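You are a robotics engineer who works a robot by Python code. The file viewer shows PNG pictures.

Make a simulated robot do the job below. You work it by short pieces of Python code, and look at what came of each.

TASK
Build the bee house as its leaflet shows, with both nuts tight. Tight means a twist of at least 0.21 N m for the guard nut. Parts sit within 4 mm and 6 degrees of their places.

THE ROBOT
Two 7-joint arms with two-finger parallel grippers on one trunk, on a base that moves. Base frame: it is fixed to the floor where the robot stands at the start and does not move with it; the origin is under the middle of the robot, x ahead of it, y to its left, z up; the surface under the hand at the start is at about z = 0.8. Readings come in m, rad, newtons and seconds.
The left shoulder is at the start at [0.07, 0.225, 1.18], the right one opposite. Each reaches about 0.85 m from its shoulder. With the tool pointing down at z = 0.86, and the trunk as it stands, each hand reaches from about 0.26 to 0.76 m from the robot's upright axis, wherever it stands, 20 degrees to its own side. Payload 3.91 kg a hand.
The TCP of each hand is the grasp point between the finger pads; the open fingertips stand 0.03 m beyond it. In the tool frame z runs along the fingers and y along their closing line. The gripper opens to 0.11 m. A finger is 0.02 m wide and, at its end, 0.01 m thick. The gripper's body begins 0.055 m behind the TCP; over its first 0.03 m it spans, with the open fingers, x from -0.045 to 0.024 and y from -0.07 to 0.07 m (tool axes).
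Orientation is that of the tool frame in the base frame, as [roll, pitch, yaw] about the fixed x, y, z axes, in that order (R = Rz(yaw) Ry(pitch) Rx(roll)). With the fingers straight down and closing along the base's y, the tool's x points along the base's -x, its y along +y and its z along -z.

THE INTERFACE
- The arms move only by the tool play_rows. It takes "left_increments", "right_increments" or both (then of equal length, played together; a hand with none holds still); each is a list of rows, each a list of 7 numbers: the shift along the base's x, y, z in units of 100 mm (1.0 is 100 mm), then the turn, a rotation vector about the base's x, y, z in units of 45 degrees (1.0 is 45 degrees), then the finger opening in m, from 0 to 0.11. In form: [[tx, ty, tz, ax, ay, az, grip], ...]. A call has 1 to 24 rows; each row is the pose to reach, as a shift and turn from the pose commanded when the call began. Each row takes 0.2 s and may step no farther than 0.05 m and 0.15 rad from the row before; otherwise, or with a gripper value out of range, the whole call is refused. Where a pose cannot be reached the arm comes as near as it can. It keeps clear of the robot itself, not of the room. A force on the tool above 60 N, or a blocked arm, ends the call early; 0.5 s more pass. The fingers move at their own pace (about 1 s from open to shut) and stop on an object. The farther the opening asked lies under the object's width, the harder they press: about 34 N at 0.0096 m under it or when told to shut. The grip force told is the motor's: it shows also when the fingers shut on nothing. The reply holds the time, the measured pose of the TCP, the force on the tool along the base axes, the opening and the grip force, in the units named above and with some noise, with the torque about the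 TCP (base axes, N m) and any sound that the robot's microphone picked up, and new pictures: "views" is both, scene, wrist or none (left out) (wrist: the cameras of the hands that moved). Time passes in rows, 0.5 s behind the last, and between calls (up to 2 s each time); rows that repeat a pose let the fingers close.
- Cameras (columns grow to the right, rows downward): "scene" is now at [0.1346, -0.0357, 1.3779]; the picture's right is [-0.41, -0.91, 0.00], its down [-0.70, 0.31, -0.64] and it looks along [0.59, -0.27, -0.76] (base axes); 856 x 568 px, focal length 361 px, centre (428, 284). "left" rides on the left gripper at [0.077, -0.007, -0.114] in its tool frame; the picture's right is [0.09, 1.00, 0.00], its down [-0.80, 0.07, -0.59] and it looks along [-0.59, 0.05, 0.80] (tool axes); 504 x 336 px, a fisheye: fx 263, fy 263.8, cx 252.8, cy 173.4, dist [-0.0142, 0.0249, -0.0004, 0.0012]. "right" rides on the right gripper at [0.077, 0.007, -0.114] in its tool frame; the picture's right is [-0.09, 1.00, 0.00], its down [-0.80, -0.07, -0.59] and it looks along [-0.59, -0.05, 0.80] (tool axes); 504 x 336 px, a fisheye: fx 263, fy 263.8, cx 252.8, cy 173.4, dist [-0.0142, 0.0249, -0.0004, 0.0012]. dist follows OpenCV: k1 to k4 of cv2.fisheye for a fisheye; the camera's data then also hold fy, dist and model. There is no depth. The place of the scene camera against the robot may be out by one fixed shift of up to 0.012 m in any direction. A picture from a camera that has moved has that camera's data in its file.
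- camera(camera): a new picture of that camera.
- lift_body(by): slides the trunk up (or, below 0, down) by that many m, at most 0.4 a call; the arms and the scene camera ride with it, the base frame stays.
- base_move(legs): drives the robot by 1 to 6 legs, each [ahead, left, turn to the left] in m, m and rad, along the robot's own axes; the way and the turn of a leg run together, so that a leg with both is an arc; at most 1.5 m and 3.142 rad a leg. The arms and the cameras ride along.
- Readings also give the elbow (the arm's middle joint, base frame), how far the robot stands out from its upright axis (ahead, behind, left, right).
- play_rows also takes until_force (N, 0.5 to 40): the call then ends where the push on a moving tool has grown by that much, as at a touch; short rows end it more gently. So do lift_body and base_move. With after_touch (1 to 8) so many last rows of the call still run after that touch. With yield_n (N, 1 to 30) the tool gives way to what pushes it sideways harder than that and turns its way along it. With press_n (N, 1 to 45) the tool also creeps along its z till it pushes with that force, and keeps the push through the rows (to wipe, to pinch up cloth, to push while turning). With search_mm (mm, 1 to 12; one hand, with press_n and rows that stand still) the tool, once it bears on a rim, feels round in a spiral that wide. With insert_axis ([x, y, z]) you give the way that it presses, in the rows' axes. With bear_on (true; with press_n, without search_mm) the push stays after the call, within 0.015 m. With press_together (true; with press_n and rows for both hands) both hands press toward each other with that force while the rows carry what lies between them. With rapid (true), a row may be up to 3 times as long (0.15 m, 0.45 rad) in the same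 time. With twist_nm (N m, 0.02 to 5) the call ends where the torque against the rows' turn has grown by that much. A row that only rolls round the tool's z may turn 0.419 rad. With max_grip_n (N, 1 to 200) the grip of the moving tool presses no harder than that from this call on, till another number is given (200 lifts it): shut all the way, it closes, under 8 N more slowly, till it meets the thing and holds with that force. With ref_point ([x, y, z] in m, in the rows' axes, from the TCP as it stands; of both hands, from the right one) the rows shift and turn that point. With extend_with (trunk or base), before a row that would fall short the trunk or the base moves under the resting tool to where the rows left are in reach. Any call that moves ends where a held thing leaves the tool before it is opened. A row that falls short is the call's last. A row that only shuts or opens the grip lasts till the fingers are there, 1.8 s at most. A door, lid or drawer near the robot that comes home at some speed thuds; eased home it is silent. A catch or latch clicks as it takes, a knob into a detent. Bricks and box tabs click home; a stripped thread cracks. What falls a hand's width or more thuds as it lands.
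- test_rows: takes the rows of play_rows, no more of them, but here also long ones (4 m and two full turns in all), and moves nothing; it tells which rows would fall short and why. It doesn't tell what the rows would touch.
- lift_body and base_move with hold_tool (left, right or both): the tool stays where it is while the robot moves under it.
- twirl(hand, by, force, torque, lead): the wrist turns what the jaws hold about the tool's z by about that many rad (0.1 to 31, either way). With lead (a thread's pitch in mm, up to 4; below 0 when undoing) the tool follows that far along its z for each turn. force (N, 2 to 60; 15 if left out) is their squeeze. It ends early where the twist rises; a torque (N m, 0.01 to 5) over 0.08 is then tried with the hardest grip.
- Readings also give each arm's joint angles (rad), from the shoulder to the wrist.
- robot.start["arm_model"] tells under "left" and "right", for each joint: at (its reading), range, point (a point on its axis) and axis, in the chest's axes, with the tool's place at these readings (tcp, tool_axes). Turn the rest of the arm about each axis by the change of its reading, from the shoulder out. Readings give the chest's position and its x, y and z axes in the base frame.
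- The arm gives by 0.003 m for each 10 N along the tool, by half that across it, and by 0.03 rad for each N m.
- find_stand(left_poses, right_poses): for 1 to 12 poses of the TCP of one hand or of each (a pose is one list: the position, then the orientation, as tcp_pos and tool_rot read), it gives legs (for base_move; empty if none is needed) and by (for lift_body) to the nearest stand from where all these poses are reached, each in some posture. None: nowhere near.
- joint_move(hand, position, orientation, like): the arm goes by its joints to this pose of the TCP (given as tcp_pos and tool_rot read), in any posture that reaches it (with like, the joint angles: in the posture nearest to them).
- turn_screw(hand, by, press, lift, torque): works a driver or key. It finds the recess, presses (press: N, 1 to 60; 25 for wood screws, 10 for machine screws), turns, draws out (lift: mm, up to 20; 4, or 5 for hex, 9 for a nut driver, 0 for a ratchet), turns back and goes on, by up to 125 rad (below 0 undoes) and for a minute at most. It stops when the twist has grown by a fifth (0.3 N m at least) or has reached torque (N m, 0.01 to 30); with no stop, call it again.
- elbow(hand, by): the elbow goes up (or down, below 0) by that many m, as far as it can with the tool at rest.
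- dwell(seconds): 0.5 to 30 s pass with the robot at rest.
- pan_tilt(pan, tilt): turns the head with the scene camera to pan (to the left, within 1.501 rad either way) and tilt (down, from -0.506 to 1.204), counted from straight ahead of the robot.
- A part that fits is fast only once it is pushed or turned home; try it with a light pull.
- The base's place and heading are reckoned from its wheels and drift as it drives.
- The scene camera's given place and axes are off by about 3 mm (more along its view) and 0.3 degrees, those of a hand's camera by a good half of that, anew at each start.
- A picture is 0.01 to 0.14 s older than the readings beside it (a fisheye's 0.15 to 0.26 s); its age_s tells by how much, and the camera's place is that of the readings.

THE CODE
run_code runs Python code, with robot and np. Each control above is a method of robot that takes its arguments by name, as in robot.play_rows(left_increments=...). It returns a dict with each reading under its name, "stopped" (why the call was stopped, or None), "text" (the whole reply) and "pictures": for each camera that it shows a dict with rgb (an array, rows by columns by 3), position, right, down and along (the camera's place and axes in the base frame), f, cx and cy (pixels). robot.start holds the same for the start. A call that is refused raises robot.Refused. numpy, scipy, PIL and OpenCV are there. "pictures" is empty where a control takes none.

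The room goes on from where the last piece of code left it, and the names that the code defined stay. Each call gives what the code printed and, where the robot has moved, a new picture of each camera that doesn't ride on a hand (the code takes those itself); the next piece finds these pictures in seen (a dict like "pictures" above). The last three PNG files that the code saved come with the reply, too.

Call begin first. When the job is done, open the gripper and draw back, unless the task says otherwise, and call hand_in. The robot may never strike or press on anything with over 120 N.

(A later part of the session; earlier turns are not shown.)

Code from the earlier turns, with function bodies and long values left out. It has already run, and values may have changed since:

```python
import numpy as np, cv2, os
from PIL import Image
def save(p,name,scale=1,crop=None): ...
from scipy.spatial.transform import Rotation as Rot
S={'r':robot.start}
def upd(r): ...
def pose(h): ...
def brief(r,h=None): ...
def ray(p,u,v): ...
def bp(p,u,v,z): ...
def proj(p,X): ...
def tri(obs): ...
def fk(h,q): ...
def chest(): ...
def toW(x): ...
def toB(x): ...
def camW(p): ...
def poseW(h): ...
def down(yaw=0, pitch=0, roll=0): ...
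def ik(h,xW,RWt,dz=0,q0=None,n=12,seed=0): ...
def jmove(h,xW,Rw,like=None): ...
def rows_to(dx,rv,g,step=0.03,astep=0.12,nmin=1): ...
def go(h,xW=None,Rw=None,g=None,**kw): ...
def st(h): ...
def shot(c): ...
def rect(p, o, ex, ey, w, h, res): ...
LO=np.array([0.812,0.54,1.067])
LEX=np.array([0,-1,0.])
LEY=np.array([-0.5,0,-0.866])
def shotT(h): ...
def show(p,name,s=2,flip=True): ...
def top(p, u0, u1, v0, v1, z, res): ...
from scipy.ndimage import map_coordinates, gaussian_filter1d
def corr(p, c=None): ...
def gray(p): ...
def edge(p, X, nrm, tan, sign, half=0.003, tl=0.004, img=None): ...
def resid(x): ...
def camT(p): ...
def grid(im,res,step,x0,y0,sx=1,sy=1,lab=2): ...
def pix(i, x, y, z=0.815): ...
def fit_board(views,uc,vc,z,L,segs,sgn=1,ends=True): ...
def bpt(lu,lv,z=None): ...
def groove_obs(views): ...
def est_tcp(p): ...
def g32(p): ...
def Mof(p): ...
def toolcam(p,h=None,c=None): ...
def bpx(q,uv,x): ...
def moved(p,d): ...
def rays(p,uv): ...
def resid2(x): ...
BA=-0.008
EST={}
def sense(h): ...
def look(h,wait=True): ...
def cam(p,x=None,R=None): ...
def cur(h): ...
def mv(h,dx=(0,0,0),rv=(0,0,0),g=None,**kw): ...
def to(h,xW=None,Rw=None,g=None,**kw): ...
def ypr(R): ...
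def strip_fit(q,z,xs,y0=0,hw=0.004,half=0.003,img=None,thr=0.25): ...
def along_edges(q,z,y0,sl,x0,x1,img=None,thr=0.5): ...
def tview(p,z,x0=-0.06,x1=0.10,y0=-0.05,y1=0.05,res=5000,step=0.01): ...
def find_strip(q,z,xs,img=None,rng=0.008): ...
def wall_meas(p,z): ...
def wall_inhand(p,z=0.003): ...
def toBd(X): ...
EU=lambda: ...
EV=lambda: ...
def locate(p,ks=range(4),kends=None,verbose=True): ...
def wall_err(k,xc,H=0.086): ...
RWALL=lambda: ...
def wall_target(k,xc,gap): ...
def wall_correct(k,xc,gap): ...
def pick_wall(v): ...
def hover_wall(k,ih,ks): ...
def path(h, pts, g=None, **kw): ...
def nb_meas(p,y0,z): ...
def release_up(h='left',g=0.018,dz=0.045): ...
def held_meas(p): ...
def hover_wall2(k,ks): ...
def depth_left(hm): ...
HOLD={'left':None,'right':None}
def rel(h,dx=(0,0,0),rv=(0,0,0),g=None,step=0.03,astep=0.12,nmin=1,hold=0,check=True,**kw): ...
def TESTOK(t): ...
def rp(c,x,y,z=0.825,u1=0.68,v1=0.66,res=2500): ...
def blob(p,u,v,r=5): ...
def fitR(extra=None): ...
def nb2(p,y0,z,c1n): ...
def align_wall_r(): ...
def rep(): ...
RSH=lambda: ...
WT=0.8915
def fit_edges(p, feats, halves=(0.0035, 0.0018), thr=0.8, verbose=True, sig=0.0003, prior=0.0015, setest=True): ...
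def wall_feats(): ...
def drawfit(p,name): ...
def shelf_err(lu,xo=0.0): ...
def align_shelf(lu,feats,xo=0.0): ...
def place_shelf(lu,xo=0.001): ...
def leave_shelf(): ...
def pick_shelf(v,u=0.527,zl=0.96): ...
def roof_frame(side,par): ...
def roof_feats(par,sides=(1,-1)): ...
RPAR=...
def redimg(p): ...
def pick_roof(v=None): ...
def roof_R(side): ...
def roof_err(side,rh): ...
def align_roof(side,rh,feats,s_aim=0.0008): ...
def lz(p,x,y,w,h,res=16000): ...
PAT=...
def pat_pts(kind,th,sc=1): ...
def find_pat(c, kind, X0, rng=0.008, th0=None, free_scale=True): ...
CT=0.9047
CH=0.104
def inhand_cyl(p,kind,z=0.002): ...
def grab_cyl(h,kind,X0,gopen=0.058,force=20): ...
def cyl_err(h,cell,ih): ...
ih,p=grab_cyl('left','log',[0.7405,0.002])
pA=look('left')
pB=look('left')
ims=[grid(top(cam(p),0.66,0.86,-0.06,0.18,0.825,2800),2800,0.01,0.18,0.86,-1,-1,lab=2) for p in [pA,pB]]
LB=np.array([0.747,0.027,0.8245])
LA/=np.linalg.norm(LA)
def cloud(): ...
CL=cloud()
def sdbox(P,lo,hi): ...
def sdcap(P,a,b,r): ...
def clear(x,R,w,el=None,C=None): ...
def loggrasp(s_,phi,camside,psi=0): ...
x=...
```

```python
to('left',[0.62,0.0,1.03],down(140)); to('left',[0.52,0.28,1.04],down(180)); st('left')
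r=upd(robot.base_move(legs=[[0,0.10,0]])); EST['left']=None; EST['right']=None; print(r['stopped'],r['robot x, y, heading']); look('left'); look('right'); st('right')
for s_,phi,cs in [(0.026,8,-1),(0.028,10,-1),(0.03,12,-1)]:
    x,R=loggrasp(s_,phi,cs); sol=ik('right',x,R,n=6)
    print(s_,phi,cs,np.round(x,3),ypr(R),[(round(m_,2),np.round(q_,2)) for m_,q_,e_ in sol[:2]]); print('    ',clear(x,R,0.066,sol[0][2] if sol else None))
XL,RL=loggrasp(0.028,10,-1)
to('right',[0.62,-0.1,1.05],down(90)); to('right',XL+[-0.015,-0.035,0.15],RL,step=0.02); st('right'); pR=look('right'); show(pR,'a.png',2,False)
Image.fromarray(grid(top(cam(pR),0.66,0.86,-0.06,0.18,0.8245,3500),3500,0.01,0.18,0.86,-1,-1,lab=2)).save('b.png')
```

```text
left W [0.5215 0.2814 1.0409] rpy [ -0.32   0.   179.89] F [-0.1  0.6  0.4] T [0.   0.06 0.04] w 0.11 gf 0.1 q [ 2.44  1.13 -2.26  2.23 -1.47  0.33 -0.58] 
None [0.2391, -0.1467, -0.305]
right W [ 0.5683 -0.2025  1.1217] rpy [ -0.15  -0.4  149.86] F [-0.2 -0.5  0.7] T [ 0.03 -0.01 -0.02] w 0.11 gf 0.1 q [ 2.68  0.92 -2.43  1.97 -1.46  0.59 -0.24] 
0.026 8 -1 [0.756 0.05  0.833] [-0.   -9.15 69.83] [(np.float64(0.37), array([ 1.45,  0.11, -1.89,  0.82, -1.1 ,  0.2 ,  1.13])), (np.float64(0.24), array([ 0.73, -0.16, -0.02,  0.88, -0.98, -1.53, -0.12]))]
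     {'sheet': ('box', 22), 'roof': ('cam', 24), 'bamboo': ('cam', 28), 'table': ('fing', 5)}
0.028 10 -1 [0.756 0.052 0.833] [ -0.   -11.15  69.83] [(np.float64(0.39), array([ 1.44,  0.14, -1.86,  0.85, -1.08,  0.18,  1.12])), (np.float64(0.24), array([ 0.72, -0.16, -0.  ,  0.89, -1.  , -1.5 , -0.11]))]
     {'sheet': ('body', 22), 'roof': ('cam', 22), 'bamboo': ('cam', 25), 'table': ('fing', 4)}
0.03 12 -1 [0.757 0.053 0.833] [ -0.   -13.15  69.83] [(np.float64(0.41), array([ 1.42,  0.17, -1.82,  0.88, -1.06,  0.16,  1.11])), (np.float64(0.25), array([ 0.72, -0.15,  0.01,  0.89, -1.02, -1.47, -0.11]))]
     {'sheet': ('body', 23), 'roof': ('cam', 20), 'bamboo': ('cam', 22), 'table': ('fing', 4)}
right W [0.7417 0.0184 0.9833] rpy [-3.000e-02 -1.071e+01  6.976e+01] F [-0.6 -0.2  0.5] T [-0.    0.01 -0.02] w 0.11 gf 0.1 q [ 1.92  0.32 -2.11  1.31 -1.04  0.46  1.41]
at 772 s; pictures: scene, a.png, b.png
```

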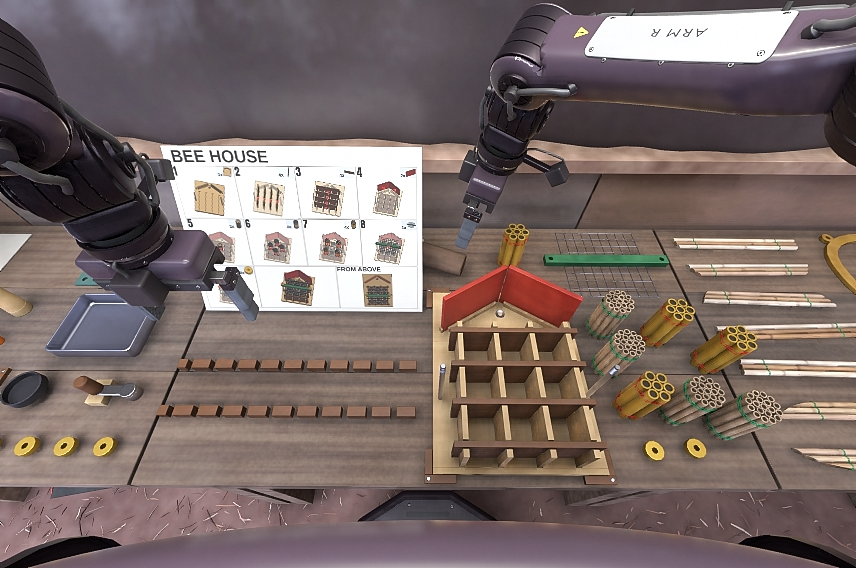

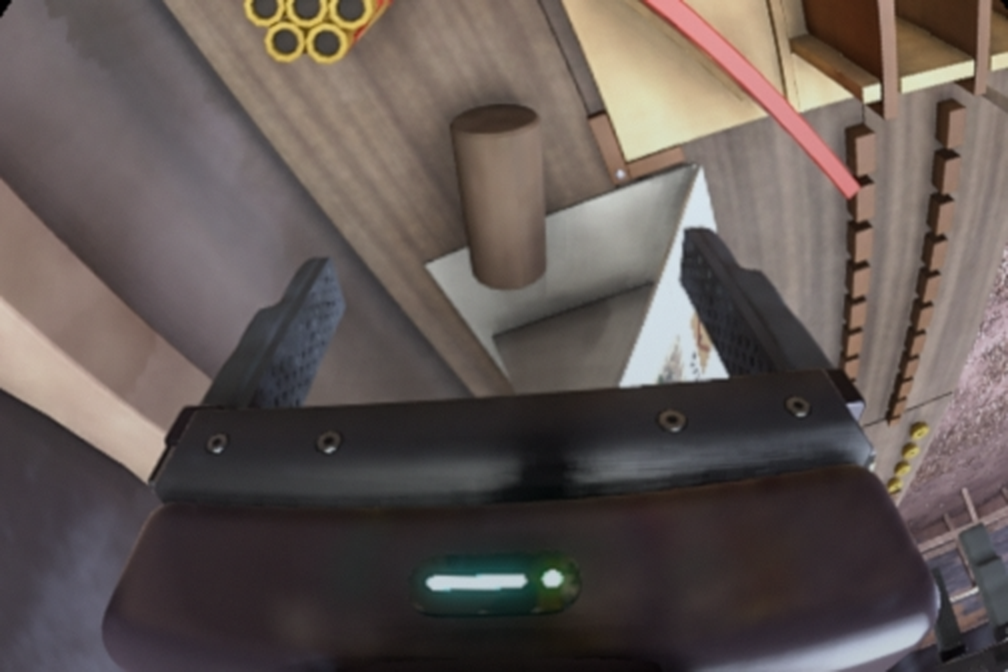

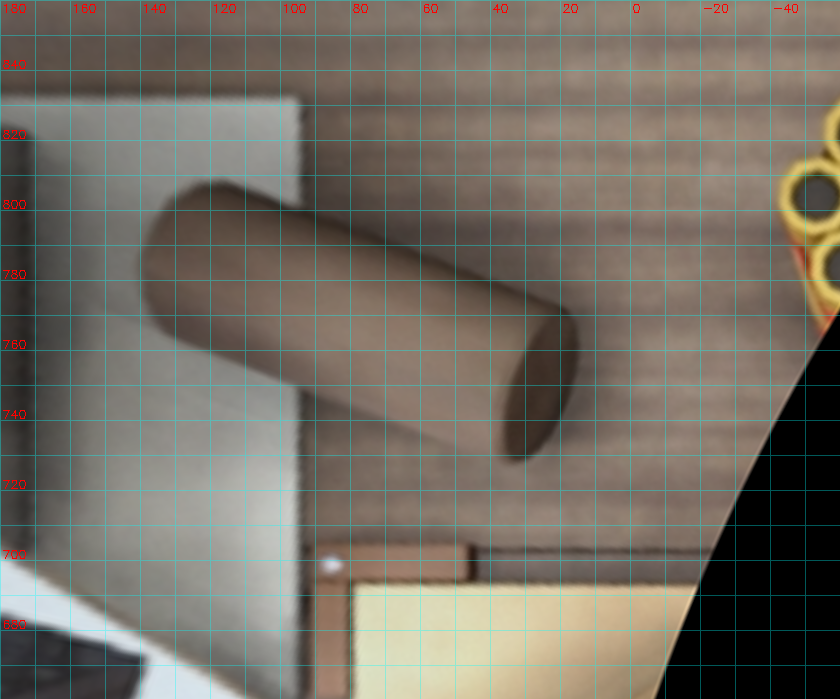

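```python
LB=np.array([0.750,0.0255,0.8245]); XL,RL=loggrasp(0.028,10,-1)
r=to('right',XL+[-0.003,-0.008,0.06],RL,g=0.064,step=0.01,until_force=3); assert not r['stopped']; p=look('right'); st('right')
im1=grid(top(cam(p),0.70,0.82,0.0,0.14,0.8245,4000),4000,0.01,0.14,0.82,-1,-1,lab=2); Image.fromarray(im1).save('b.png'); show(p,'a.png',2,False); print(p['xe'],XL)
```

```text
right W [0.7551 0.0415 0.8929] rpy [ -0.09 -10.89  69.71] F [-0.1  0.6  0.5] T [-0.01 -0.    0.03] w 0.0639 gf 0.0 q [ 1.71  0.2  -2.13  1.12 -0.94  0.39  1.39] 
[0.7561147  0.04188035 0.89257586] [0.75912116 0.05032543 0.8329088 ]
at 777 s; pictures: scene, b.png, a.png
```

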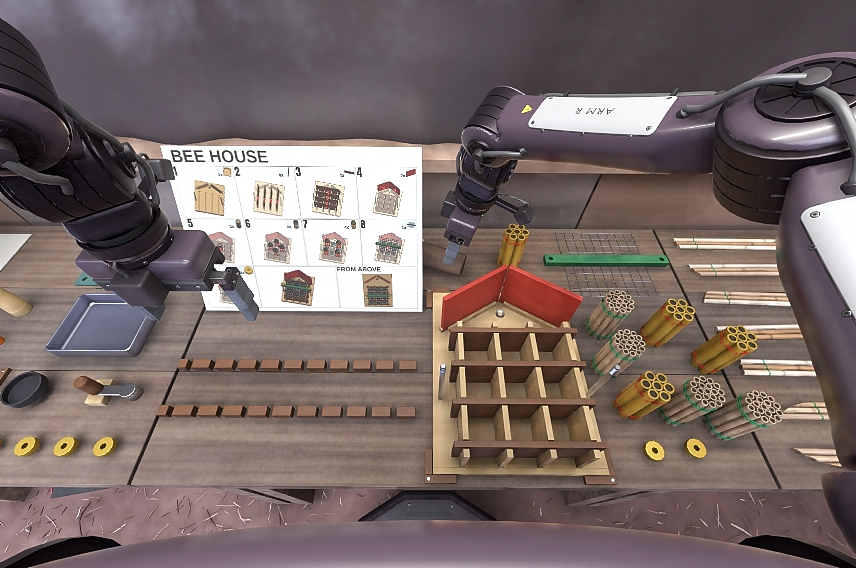

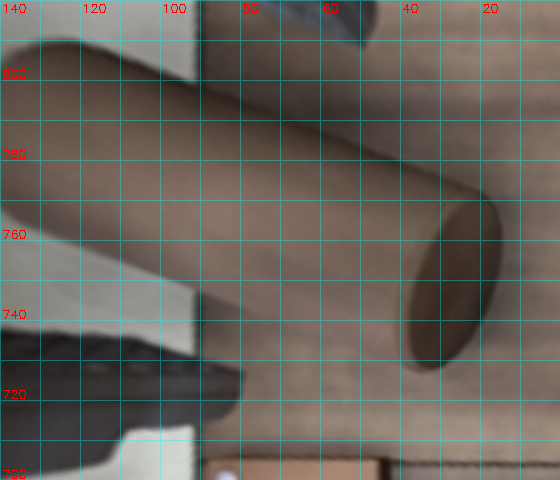

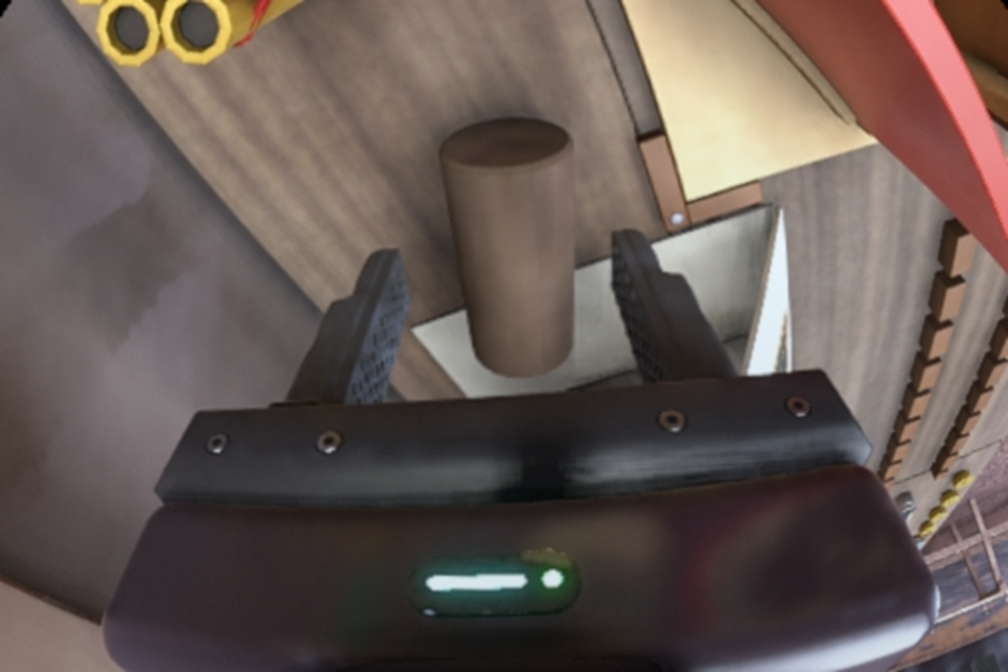

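```python
r=to('right',XL+[-0.001,0.0005,0.0],RL,step=0.004,until_force=3); st('right')
if r['stopped']: mv('right',[0,0,0.002])
r=mv('right',g=0.0,hold=6); st('right'); HOLD['right']=r['right_grip_width']
r=mv('right',[0,0,0.015],step=0.003,until_force=6); st('right')
p=look('right'); a=p['rgb'].copy(); r=upd(robot.dwell(seconds=4)); print([l for l in r['text'].split('\n') if 'right' in l and ('force' in l or 'torque' in l or 'width' in l)]); p=look('right')
Image.fromarray(np.hstack([a,p['rgb']])).resize((1512,504),Image.LANCZOS).save('a.png')
```

```text
right W [0.7567 0.0519 0.8339] rpy [  0.09 -11.23  69.76] F [ 0.5  0.1 -0.4] T [-0.03  0.01 -0.01] w 0.0639 gf 0.0 q [ 1.59  0.13 -2.18  1.   -0.84  0.38  1.38] 
right W [0.7582 0.0517 0.8333] rpy [ -0.26 -11.23  69.76] F [ 0.9 -0.1 -0.9] T [-0.01 -0.   -0.03] w 0.046 gf 33.7 q [ 1.59  0.13 -2.18  1.   -0.84  0.37  1.38] 
right W [0.7565 0.0511 0.8498] rpy [ -0.26 -11.23  69.76] F [ 0.1  0.  -0.3] T [-0.04 -0.01  0.02] w 0.046 gf 33.9 q [ 1.62  0.14 -2.16  1.04 -0.87  0.36  1.39] 
['right_contact_force: [0.0, 0.0, -0.6]', 'right_mean force: [0.04, 0.04, -0.89]', 'right_ft_torque: [-0.01, 0.02, 0.02]', 'right_grip_width: 0.046', 'right_grasp_force: 34.2']
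at 789 s; pictures: scene, a.png
```

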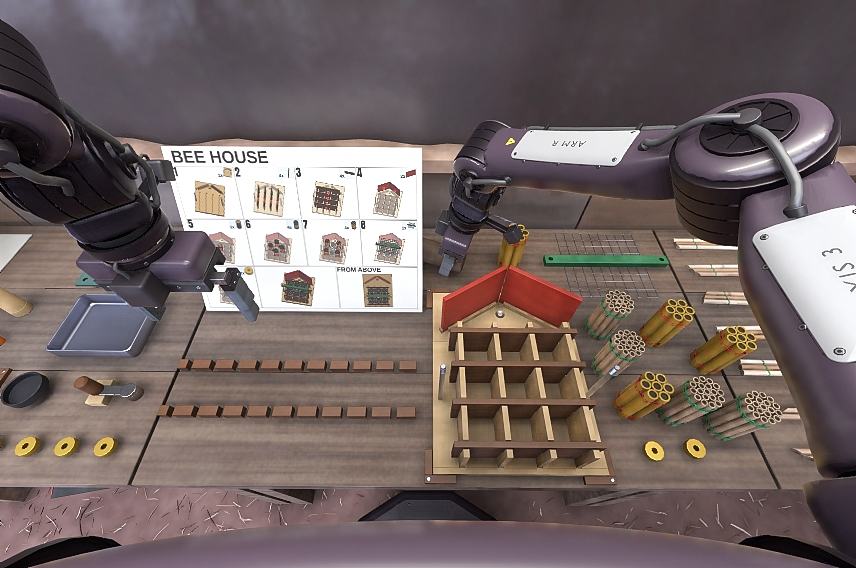

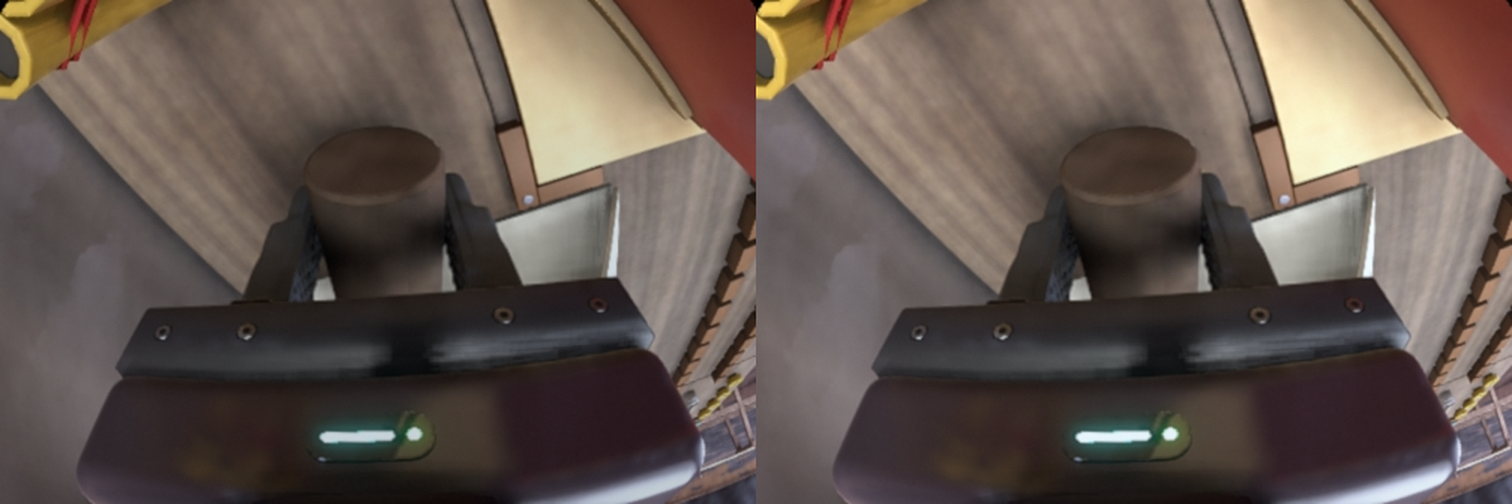

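```python
r=mv('right',[0,0,0.04],step=0.006,until_force=4); assert not r['stopped']
r=mv('right',[-0.005,-0.045,0.005],step=0.006,until_force=4); assert not r['stopped']
r=mv('right',[-0.005,-0.01,0.09],step=0.008,until_force=4); assert not r['stopped']; st('right')
r=to('right',[0.62,-0.0,1.03],step=0.012); st('right')
LAt=RL.inv().apply(LA); print('log axis in tool',LAt)
def erect_R(hd):
    # tool heading hd (deg from +u); log axis up
    h_=np.array([np.cos(np.radians(hd)),np.sin(np.radians(hd)),0]); ph=np.radians(10)
    z=np.cos(ph)*h_+np.sin(ph)*np.array([0,0,1]); x=-(np.cos(ph)*np.array([0,0,1])-np.sin(ph)*h_); return Rot.from_matrix(np.stack([x,np.cross(z,x),z],1))
print(erect_R(80).apply(LAt))
for dz in [0,0.1]:
  for X in [[0.58,0.19,1.07],[0.55,0.17,1.08]]:
    for hd in [60,80]:
        print(dz,X,hd,'R',[(round(m_,2),np.round(q_,2),np.round(e_,2)) for m_,q_,e_ in ik('right',X,erect_R(hd),dz=dz,n=4,q0=S['r']['right_joint angles'])[:2]])
    print('    L',[(round(m_,2),np.round(q_,2)) for m_,q_,e_ in ik('left',np.array(X)+[0,0,0.125],down(240),dz=dz,n=3,q0=S['r']['left_joint angles'])[:1]])
```

```text
right W [ 0.7464 -0.0029  0.9854] rpy [ -0.26 -11.23  69.88] F [-0.6  0.1 -1.2] T [-0.03  0.01 -0.01] w 0.0462 gf 33.4 q [ 1.94  0.35 -2.13  1.31 -1.02  0.48  1.38] 
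right W [6.1910e-01 1.0000e-03 1.0314e+00] rpy [ -0.26 -11.23  69.88] F [-0.1  0.4 -1.2] T [-0.01 -0.01  0.  ] w 0.0462 gf 33.6 q [ 2.08  0.63 -1.98  1.9  -1.13  0.33  1.66] 
log axis in tool [-9.84807753e-01 -5.40205582e-17  1.73648178e-01]
[-1.33997423e-17 -1.41584744e-16  1.00000000e+00]
0 [0.58, 0.19, 1.07] 60 R [(np.float64(0.41), array([ 0.51,  0.68, -1.17,  2.1 ,  0.2 , -0.03,  0.7 ]), array([ 0.34, -0.3 ,  1.02])), (np.float64(0.41), array([ 0.21,  0.52, -0.81,  2.1 , -0.11, -0.03,  0.54]), array([ 0.28, -0.26,  0.97]))]
0 [0.58, 0.19, 1.07] 80 R [(np.float64(0.57), array([ 0.42,  0.56, -0.8 ,  1.94, -0.41,  0.3 ,  0.75]), array([ 0.33, -0.27,  0.99])), (np.float64(0.56), array([ 0.62,  0.69, -1.08,  1.95, -0.13,  0.33,  0.88]), array([ 0.36, -0.3 ,  1.03]))]
    L [(np.float64(0.26), array([ 2.64,  0.33, -2.18,  1.78, -1.2 ,  0.93,  0.78]))]
0 [0.55, 0.17, 1.08] 60 R [(np.float64(0.28), array([ 0.57,  0.81, -1.3 ,  2.23,  0.31, -0.06,  0.72]), array([ 0.34, -0.33,  1.04])), (np.float64(0.28), array([ 0.39,  0.76, -1.09,  2.23,  0.17, -0.05,  0.66]), array([ 0.31, -0.32,  1.02]))]
0 [0.55, 0.17, 1.08] 80 R [(np.float64(0.43), array([ 0.36,  0.68, -0.78,  2.08, -0.36,  0.29,  0.78]), array([ 0.31, -0.3 ,  1.  ])), (np.float64(0.42), array([ 0.74,  0.85, -1.28,  2.09,  0.05,  0.31,  0.96]), array([ 0.36, -0.34,  1.07]))]
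    L [(np.float64(0.26), array([ 2.68,  0.33, -2.1 ,  1.85, -1.2 ,  0.96,  0.88]))]
0.1 [0.58, 0.19, 1.07] 60 R [(np.float64(0.65), array([ 0.52,  0.64, -1.39,  1.86,  0.39,  0.18,  0.68]), array([ 0.34, -0.29,  1.11])), (np.float64(0.64), array([ 0.3 ,  0.59, -1.11,  1.87,  0.16,  0.21,  0.54]), array([ 0.3 , -0.28,  1.08]))]
0.1 [0.58, 0.19, 1.07] 80 R [(np.float64(0.8), array([ 0.34,  0.52, -0.88,  1.72, -0.39,  0.48,  0.54]), array([ 0.32, -0.26,  1.08])), (np.float64(0.78), array([ 0.48,  0.6 , -1.09,  1.73, -0.16,  0.5 ,  0.67]), array([ 0.34, -0.28,  1.1 ]))]
    L [(np.float64(0.31), array([ 2.39,  0.41, -2.12,  1.91, -1.15,  0.64,  0.9 ]))]
0.1 [0.55, 0.17, 1.08] 60 R [(np.float64(0.51), array([ 0.28,  0.7 , -1.16,  2.  ,  0.23,  0.2 ,  0.55]), array([ 0.29, -0.3 ,  1.1 ])), (np.float64(0.51), array([ 0.05,  0.59, -0.86,  2.  , -0.03,  0.21,  0.41]), array([ 0.24, -0.28,  1.07]))]
0.1 [0.55, 0.17, 1.08] 80 R [(np.float64(0.65), array([ 0.33,  0.67, -0.96,  1.86, -0.25,  0.48,  0.62]), array([ 0.3, -0.3,  1.1])), (np.float64(0.65), array([ 0.71,  0.77, -1.48,  1.87,  0.2 ,  0.48,  0.85]), array([ 0.36, -0.32,  1.15]))]
    L [(np.float64(0.32), array([ 2.43,  0.4 , -2.06,  1.98, -1.14,  0.67,  1.01]))]
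at 801 s; pictures: scene
```

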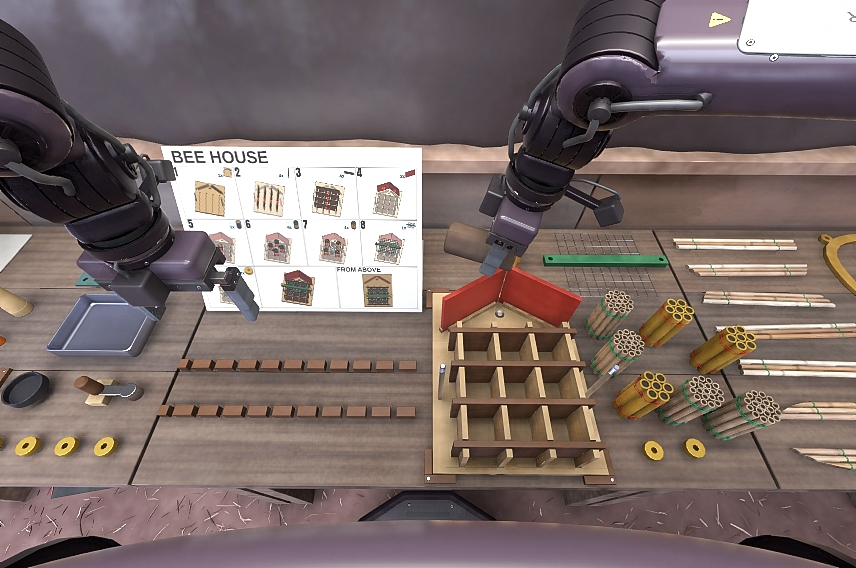

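```python
r=upd(robot.lift_body(by=0.08)); EST['left']=None; EST['right']=None; st('right'); st('left')
Rm=cur('right')[1]; Re_=erect_R(78); rv=(Re_*Rm.inv()).as_rotvec()
to('right',[0.60,0.10,1.10],Rot.from_rotvec(rv*0.5)*Rm,step=0.012,astep=0.05); st('right'); print(toW(S['r']['right_elbow']))
to('right',[0.58,0.19,1.09],Re_,step=0.012,astep=0.05); st('right'); print(toW(S['r']['right_elbow']))
p=look('right'); show(p,'a.png',2,False)
```

```text
right W [6.1980e-01 9.0000e-04 1.1093e+00] rpy [ -0.26 -11.23  69.88] F [ 0.2  0.2 -0.5] T [-0.05 -0.01 -0.01] w 0.0462 gf 33.5 q [ 2.1   0.62 -2.    1.91 -1.12  0.34  1.66] 
left W [0.5206 0.3818 1.1189] rpy [ -0.32   0.   179.77] F [ 0.1 -0.5 -0.7] T [ 0.02 -0.02 -0.02] w 0.11 gf 0.2 q [ 2.44  1.13 -2.26  2.24 -1.47  0.33 -0.58] 
right W [0.6005 0.101  1.1005] rpy [  2.96 -55.92  71.54] F [ 0.8 -0.5 -0.4] T [0.01 0.   0.  ] w 0.0462 gf 34.3 q [ 1.7   0.93 -1.92  2.11 -0.36  0.09  1.47] 
[ 0.40816468 -0.35581894  1.322     ]
right W [0.5803 0.1898 1.091 ] rpy [ 179.77  -79.98 -101.5 ] F [-0.2 -0.3 -1.4] T [ 0.03 -0.02 -0.01] w 0.0462 gf 34.1 q [ 1.12  0.69 -1.9   1.85  0.55  0.32  1.1 ] 
[ 0.43219925 -0.30031913  1.1901    ]
at 812 s; pictures: scene, a.png
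```

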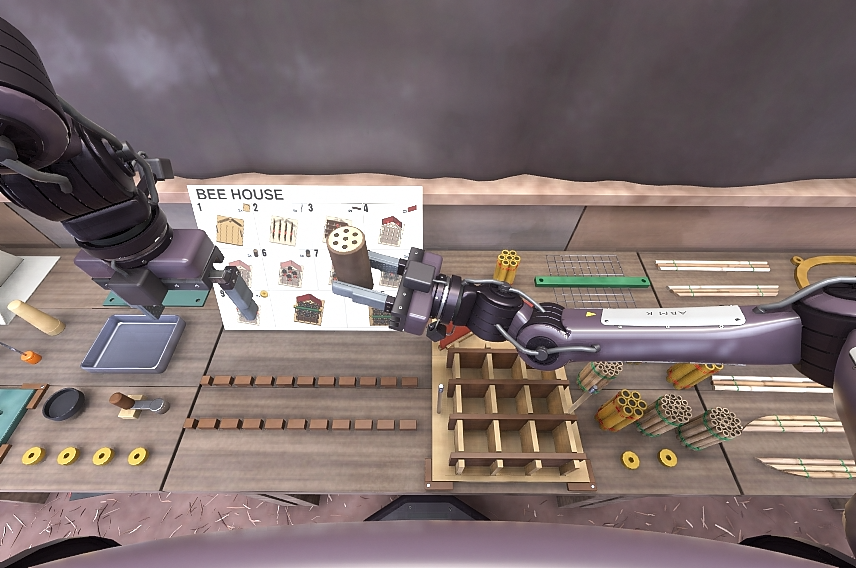

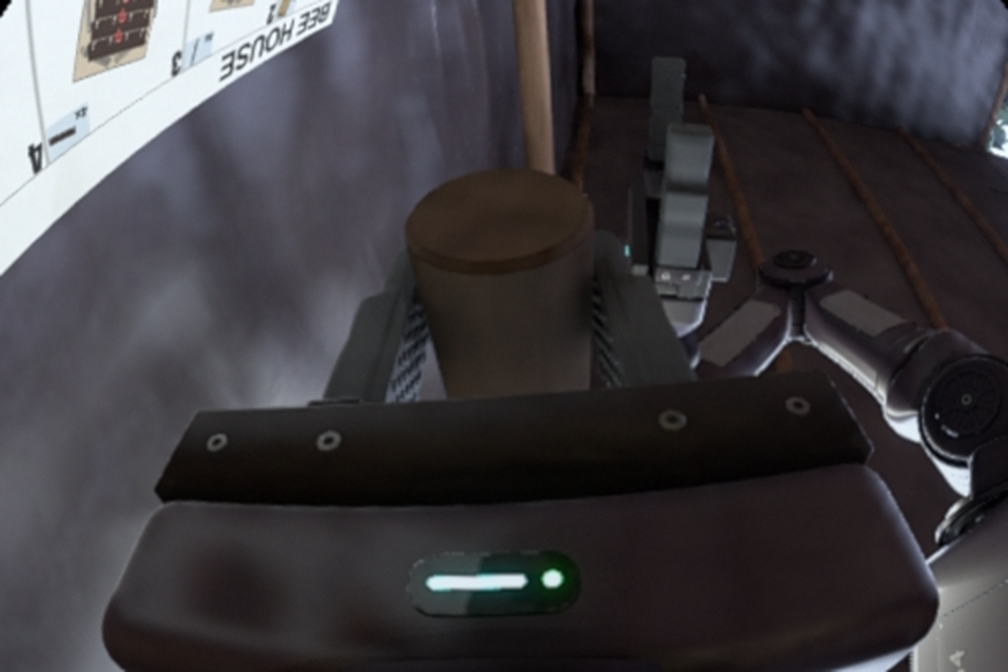

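```python
pr=look('right'); top_log=pr['xe']+pr['Re'].apply([0,0,0.008])+np.array([0,0,0.076]); print(top_log)
look('left'); to('left',[0.55,0.31,1.19],down(220),g=0.075); to('left',[0.57,0.27,1.235],down(250)); to('left',top_log+[0,0,0.065],down(258),step=0.015); st('left')
p=look('left'); q=toolcam(p); z=0.065
for it in range(3):
    X,th,sc_,s_=find_pat(q,'log',np.array([0,0,z])); print(np.round(X,4),th,sc_,s_); z=q['position'][2]+(z-q['position'][2])/sc_
Image.fromarray(tview(p,z)).save('a.png')
```

```text
[0.58254386 0.19854128 1.16800775]
left W [0.5827 0.1952 1.2332] rpy [  -0.26    0.29 -101.91] F [ 0.4 -0.1 -0.3] T [ 0.01 -0.01  0.03] w 0.0749 gf 0.2 q [ 2.5   0.42 -2.08  1.86 -1.28  0.77  1.12] 
[ 0.0017 -0.0016  0.065 ] 14.212796903798301 1.0035510350207897 102.7558503082772
[ 0.002  -0.0016  0.0644] 14.18619682891024 1.00203107032696 102.7193128323612
[ 0.0021 -0.0016  0.064 ] 14.238181531612586 0.9969699322525135 102.6986128048234
at 818 s; pictures: scene, a.png
```

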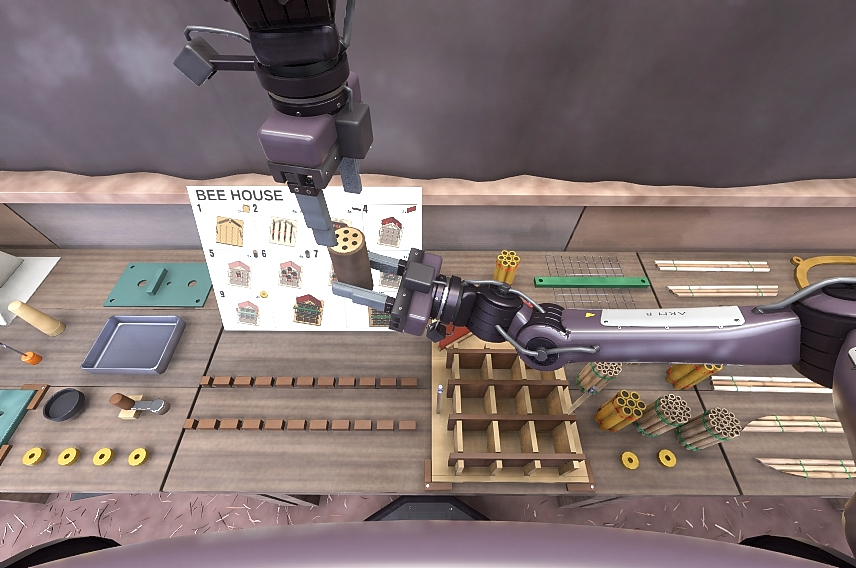

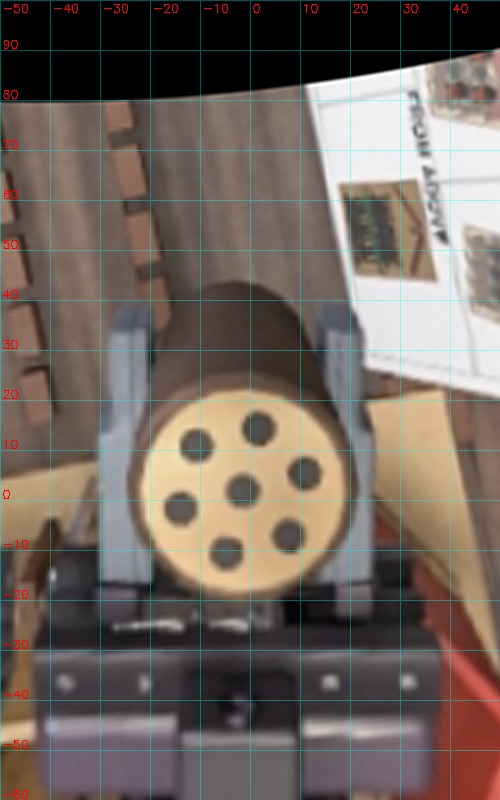

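```python
mv('left',p['Re'].apply([0.002,-0.0016,0]),g=0.062,hold=2)
r=mv('left',[0,0,-0.073],step=0.006,until_force=3); st('left'); assert not r['stopped']
r=mv('left',g=0.0,hold=6); st('left'); st('right'); HOLD['left']=r['left_grip_width']
p=look('left'); print(inhand_cyl(p,'log',-0.009))
HOLD['right']=None; mv('right',g=0.062,hold=3); st('left')
for i in range(3):
    p=look('left'); print(S['r']['t'],inhand_cyl(p,'log',-0.009)); upd(robot.dwell(seconds=1.5))
Image.fromarray(tview(p,-0.009)).save('a.png')
```

```text
left W [0.5833 0.1994 1.1602] rpy [  -0.26    0.29 -101.91] F [ 0.2  0.9 -0.1] T [-0.02 -0.02  0.  ] w 0.0621 gf 0.1 q [ 2.36  0.45 -2.11  1.94 -1.18  0.6   1.21] 
left W [0.5831 0.1996 1.16  ] rpy [  -0.26    0.11 -102.02] F [-0.2 -1.2 -0.4] T [ 0.    0.   -0.02] w 0.0463 gf 34.1 q [ 2.36  0.45 -2.11  1.94 -1.18  0.6   1.2 ] 
right W [0.581  0.1901 1.0915] rpy [ 179.43  -79.98 -101.05] F [-0.1  1.   0.2] T [-0.06  0.01  0.  ] w 0.0462 gf 34.1 q [ 1.12  0.68 -1.9   1.85  0.55  0.32  1.1 ] 
{'X': array([ 0.00067492, -0.00021854, -0.00895746]), 'th': np.float64(13.82072002605167), 's': np.float64(62.41099533520797)}
left W [0.5832 0.1996 1.16  ] rpy [  -0.38    0.17 -101.96] F [ 0.2 -0.  -0.3] T [ 0.01 -0.02 -0.04] w 0.0463 gf 33.7 q [ 2.36  0.45 -2.11  1.94 -1.18  0.6   1.2 ] 
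826.6 {'X': array([ 0.00090841, -0.00034355, -0.00931547]), 'th': np.float64(13.820687584300725), 's': np.float64(71.40906418503891)}
828.6 {'X': array([ 0.00085952, -0.00032497, -0.0092713 ]), 'th': np.float64(13.167445083387664), 's': np.float64(60.97491631643767)}
830.6 {'X': array([ 0.0008916 , -0.00034352, -0.00927041]), 'th': np.float64(13.82093089987496), 's': np.float64(66.6618078808054)}
at 832 s; pictures: scene, a.png
```

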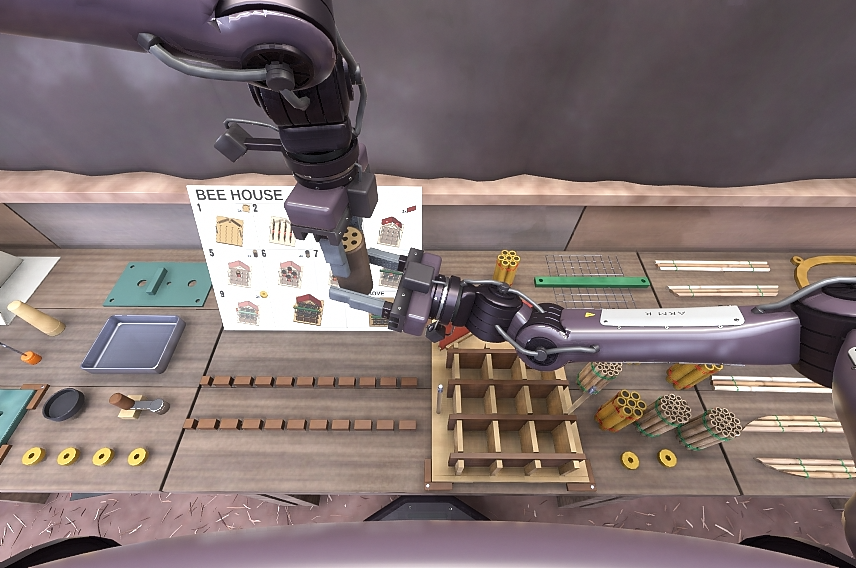

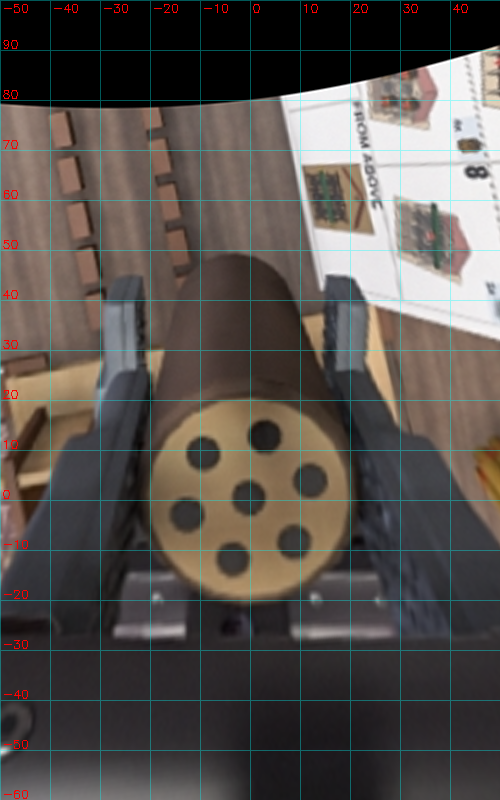

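```python
ih=inhand_cyl(p,'log',-0.009)
R=look('right')['Re']; r=mv('right',R.apply([0,0,-0.07]),step=0.007,until_force=3); assert not r['stopped']
Rm=cur('right')[1]; rv=(down(78)*Rm.inv()).as_rotvec()
to('right',[0.59,-0.02,1.10],Rot.from_rotvec(rv*0.5)*Rm); to('right',[0.58,-0.18,1.10],down(78),g=0.11); to('right',[0.57,-0.22,1.10],down(150)); st('right')
to('left',[0.56,0.22,1.09],down(223.3),step=0.012,astep=0.06); st('left')
r=upd(robot.base_move(legs=[[0,-0.10,0]])); EST['left']=None; EST['right']=None; print(r['stopped'],r['robot x, y, heading']); 
p=look('left'); print(inhand_cyl(p,'log',-0.009))
to('left',bpt(0,0,1.07),down(223.3),step=0.012); look('left'); to('left',bpt(0,0,1.012),down(223.3),step=0.01); st('left')
p=look('left'); fit_edges(p,wall_feats(),halves=(0.006,0.003,0.0018),prior=0.004); print(cyl_err('left',(0,0),ih),inhand_cyl(p,'log',-0.009)); drawfit(p,'b.png')
```

```text
right W [ 0.568  -0.2216  1.0986] rpy [-9.0000e-02 -3.4000e-01  1.5032e+02] F [-0.8 -0.2  0.2] T [0.03 0.02 0.05] w 0.11 gf 0.0 q [ 2.33  1.1  -2.29  2.01 -1.41  0.28 -0.24] 
left W [0.5587 0.2213 1.092 ] rpy [-3.0000e-02 -6.0000e-02 -1.3674e+02] F [0.2 1.3 1.1] T [-0.01 -0.    0.03] w 0.0463 gf 33.4 q [ 2.3   0.51 -2.25  2.09 -1.02  0.41  0.67] 
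None [0.2073, -0.2385, -0.305]
{'X': array([-9.14646431e-04,  2.73212592e-05, -7.31118631e-03]), 'th': np.float64(15.805981562831542), 's': np.float64(65.03942595832012)}
left W [ 0.4779 -0.0391  1.012 ] rpy [-3.0000e-02 -6.0000e-02 -1.3668e+02] F [-0.3  0.3 -0.8] T [-0.04 -0.01 -0.04] w 0.0463 gf 34.2 q [ 2.03 -0.   -2.06  1.99 -0.96  0.23  1.14] 
fit n 75 inliers u/v 31 44 d [ 0.18  0.64  0.51 -0.21 -0.03 -1.89] rms 0.12
(array([0.00092604, 0.00113619, 0.02660416]), np.float64(0.025315096470105658)) {'X': array([ 0.00052175, -0.00015116, -0.00892436]), 'th': np.float64(16.13508355089062), 's': np.float64(62.50404355426577)}
at 856 s; pictures: scene, b.png
```

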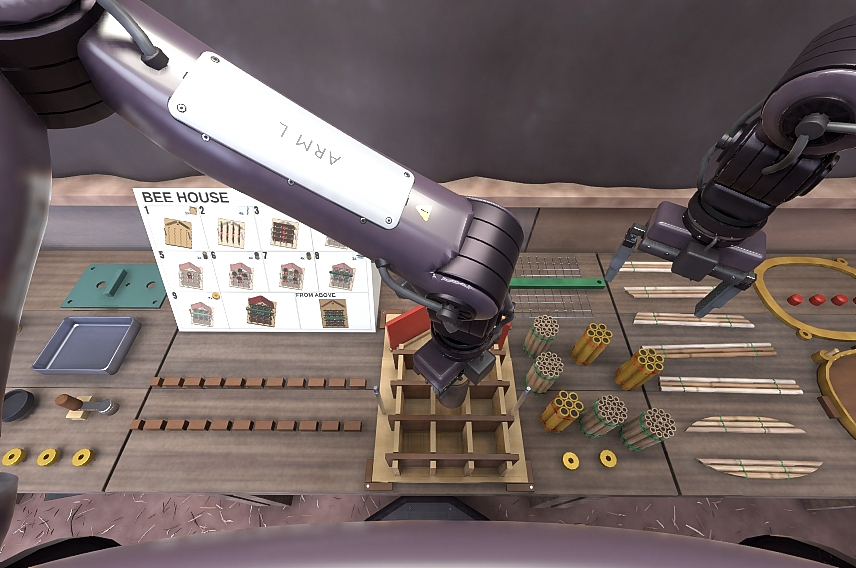

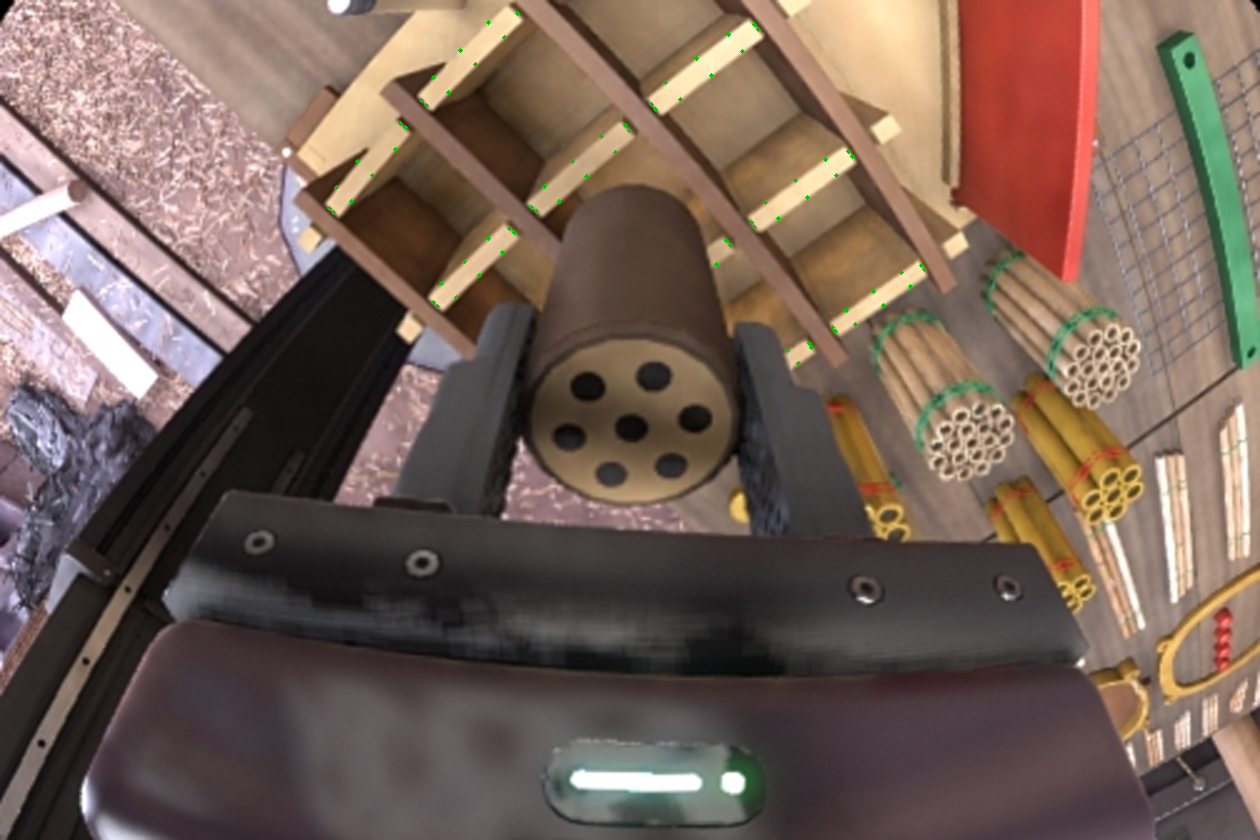

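```python
def apex(p,ih,r_b):
    # x of the bottom centre in the tool frame, from the outline's apex
    q=toolcam(p); zb=ih['X'][2]+CH; g=np.asarray(p['rgb']).astype(float); best=[]
    xs=np.arange(r_b-0.012,r_b+0.012,0.0002); uv=proj(q,np.stack([xs,0*xs+ih['X'][1],0*xs+zb],1))
    pr=np.stack([map_coordinates(g[...,k],[uv[:,1],uv[:,0]],order=3) for k in range(3)],1); d=np.linalg.norm(gaussian_filter1d(pr,3,axis=0,order=1),axis=1)
    return xs[d.argmax()]-r_b
ih=inhand_cyl(p,'log',-0.009); print('bottom x',apex(p,ih,0.0225))
def align_cyl(h,cell,ih,feats,gap=0.005):
    for it in range(4):
        p=look(h); fit_edges(p,feats); e,ang=cyl_err(h,cell,ih); print(np.round(e*1000,2),round(ang,1))
        if it==3 or (e[2]<gap+0.004 and np.abs(e[:2]).max()<0.0007): break
        d=-(EU()*e[0]+EV()*e[1])*0.85; d[2]=-(e[2]-gap)
        mv(h,d,[0,0,-np.radians(ang) if abs(ang)>1.5 else 0],hold=1,step=0.006)
    return p
p=align_cyl('left',(0,0),ih,wall_feats())
z=cur('left')[0][2]; r=mv('left',[0,0,0.918-z],step=0.003,until_force=3); st('left')
p=look('left'); print(inhand_cyl(p,'log',-0.009),cyl_err('left',(0,0),ih)); show(p,'a.png',2,False)
```

```text
bottom x 3.122502256758253e-17
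fit n 76 inliers u/v 31 44 d [ 0.09  0.55  0.15 -0.13 -0.   -1.93] rms 0.14
[ 0.95  0.75 26.41] -2.3
fit n 74 inliers u/v 31 42 d [-0.18  0.71  0.19  0.01  0.05 -0.12] rms 0.12
[-0.71 -0.09  5.13] -0.4
fit n 74 inliers u/v 31 41 d [ 1.13  0.17  0.3  -0.12 -0.01 -0.76] rms 0.13
[0.48 0.02 5.29] -0.4
left W [ 0.4769 -0.0392  0.917 ] rpy [ 2.6000e-01 -1.1000e-01 -1.3479e+02] F [-0.6  0.  -0.2] T [0.06 0.01 0.01] w 0.0463 gf 33.9 q [ 1.83 -0.11 -2.23  1.86 -0.84  0.06  1.12] 
{'X': array([ 0.0006886 , -0.0001275 , -0.00896091]), 'th': np.float64(15.184116309410555), 's': np.float64(53.86527906964331)} (array([ 0.00043096, -0.00028992, -0.06878697]), np.float64(-0.3781856525457421))
at 865 s; pictures: scene, a.png
```

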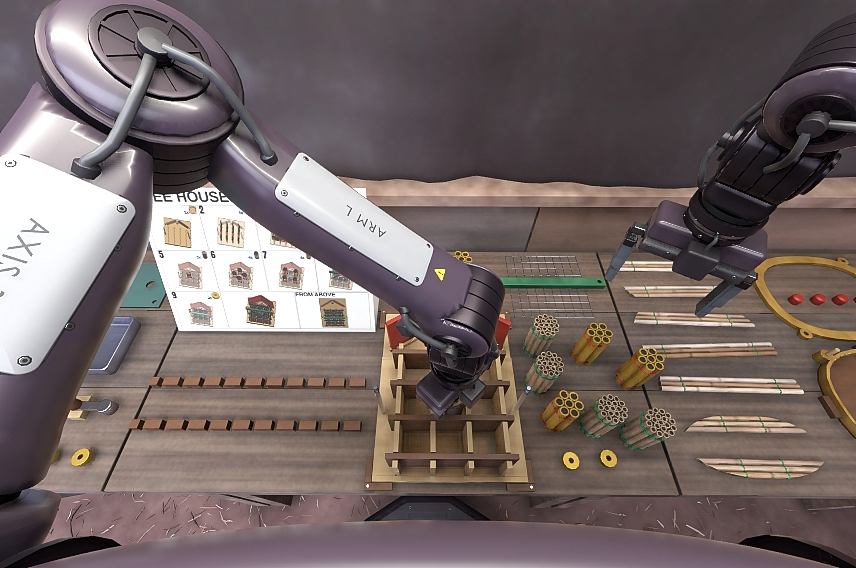

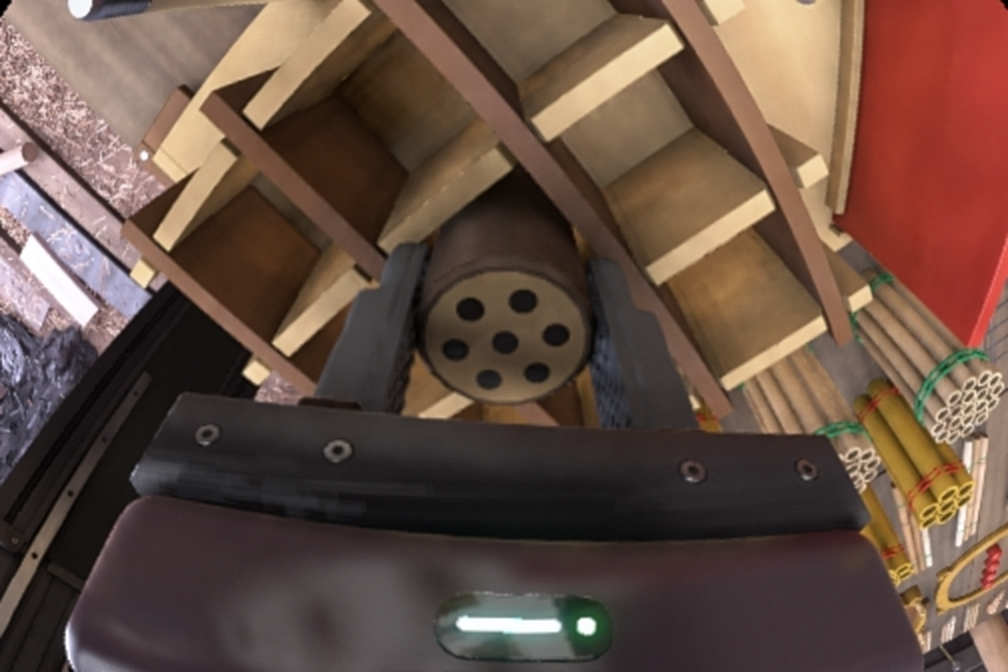

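```python
HOLD['left']=None; r=mv('left',g=0.053,hold=4); print([l for l in r['text'].split('\n') if 'sound' in l or 'hear' in l]); 
r=mv('left',[0,0,0.05],step=0.008,until_force=3); st('left'); mv('left',g=0.09,hold=3)
def check_cyl(p,kind,cell,z=0.920):
    c=cam(p)
    for it in range(2):
        X,th,sc_,s_=find_pat(c,kind,bpt(cell[0]*0.058,cell[1]*0.058,z),rng=0.005); z=c['position'][2]+(z-c['position'][2])/sc_
    b=toBd(X); print(kind,cell,'offset mm',np.round((b[:2]-np.array(cell)*0.058)*1000,1),'top z',round(z,4),'angle',round((th-np.degrees(BA))%60-30,1),'score',round(s_))
p=look('left'); fit_edges(p,wall_feats()); check_cyl(p,'log',(0,0)); show(p,'a.png',2,False)
to('left',[0.5,0.0,1.03],down(200)); to('left',[0.55,0.3,1.08],down(180))
r=upd(robot.lift_body(by=-0.06)); EST['left']=None; EST['right']=None
look('right'); to('right',[0.56,-0.30,1.02],down(180)); pA=look('right'); st('right')
to('right',[0.55,-0.32,1.02],down(90)); pB=look('right'); st('right')
ims=[grid(top(cam(p),0.38,0.68,-0.44,-0.16,CT,2400),2400,0.01,-0.16,0.68,-1,-1,lab=2) for p in [pA,pB]]
Image.fromarray(np.hstack(ims)).save('b.png')
```

```text
[]
left W [ 0.4746 -0.0389  0.9668] rpy [ 3.0000e-02 -1.7000e-01 -1.3479e+02] F [-0.3  0.1 -0.8] T [-0.   -0.02 -0.03] w 0.0532 gf 0.1 q [ 1.94 -0.06 -2.14  1.94 -0.89  0.14  1.16] 
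fit n 91 inliers u/v 33 58 d [-0.25  0.2   0.22 -0.12  0.45 -1.35] rms 0.17
log (0, 0) offset mm [ 0.7 -0.5] top z 0.9185 angle 0.2 score 93
right W [ 0.5597 -0.3011  1.0213] rpy [-3.0000e-02 -1.1000e-01  1.7977e+02] F [-0.1  0.2 -0.8] T [ 0.02 -0.    0.  ] w 0.11 gf 0.0 q [ 2.29  1.09 -2.3   2.06 -1.36  0.24 -0.69] 
right W [ 0.5507 -0.322   1.0215] rpy [3.000e-02 1.700e-01 9.016e+01] F [-0.7  0.3 -0.5] T [ 0.03 -0.01  0.01] w 0.11 gf 0.0 q [ 2.26  1.19 -2.24  2.07 -1.44  0.2   0.81]
at 883 s; pictures: scene, a.png, b.png
```

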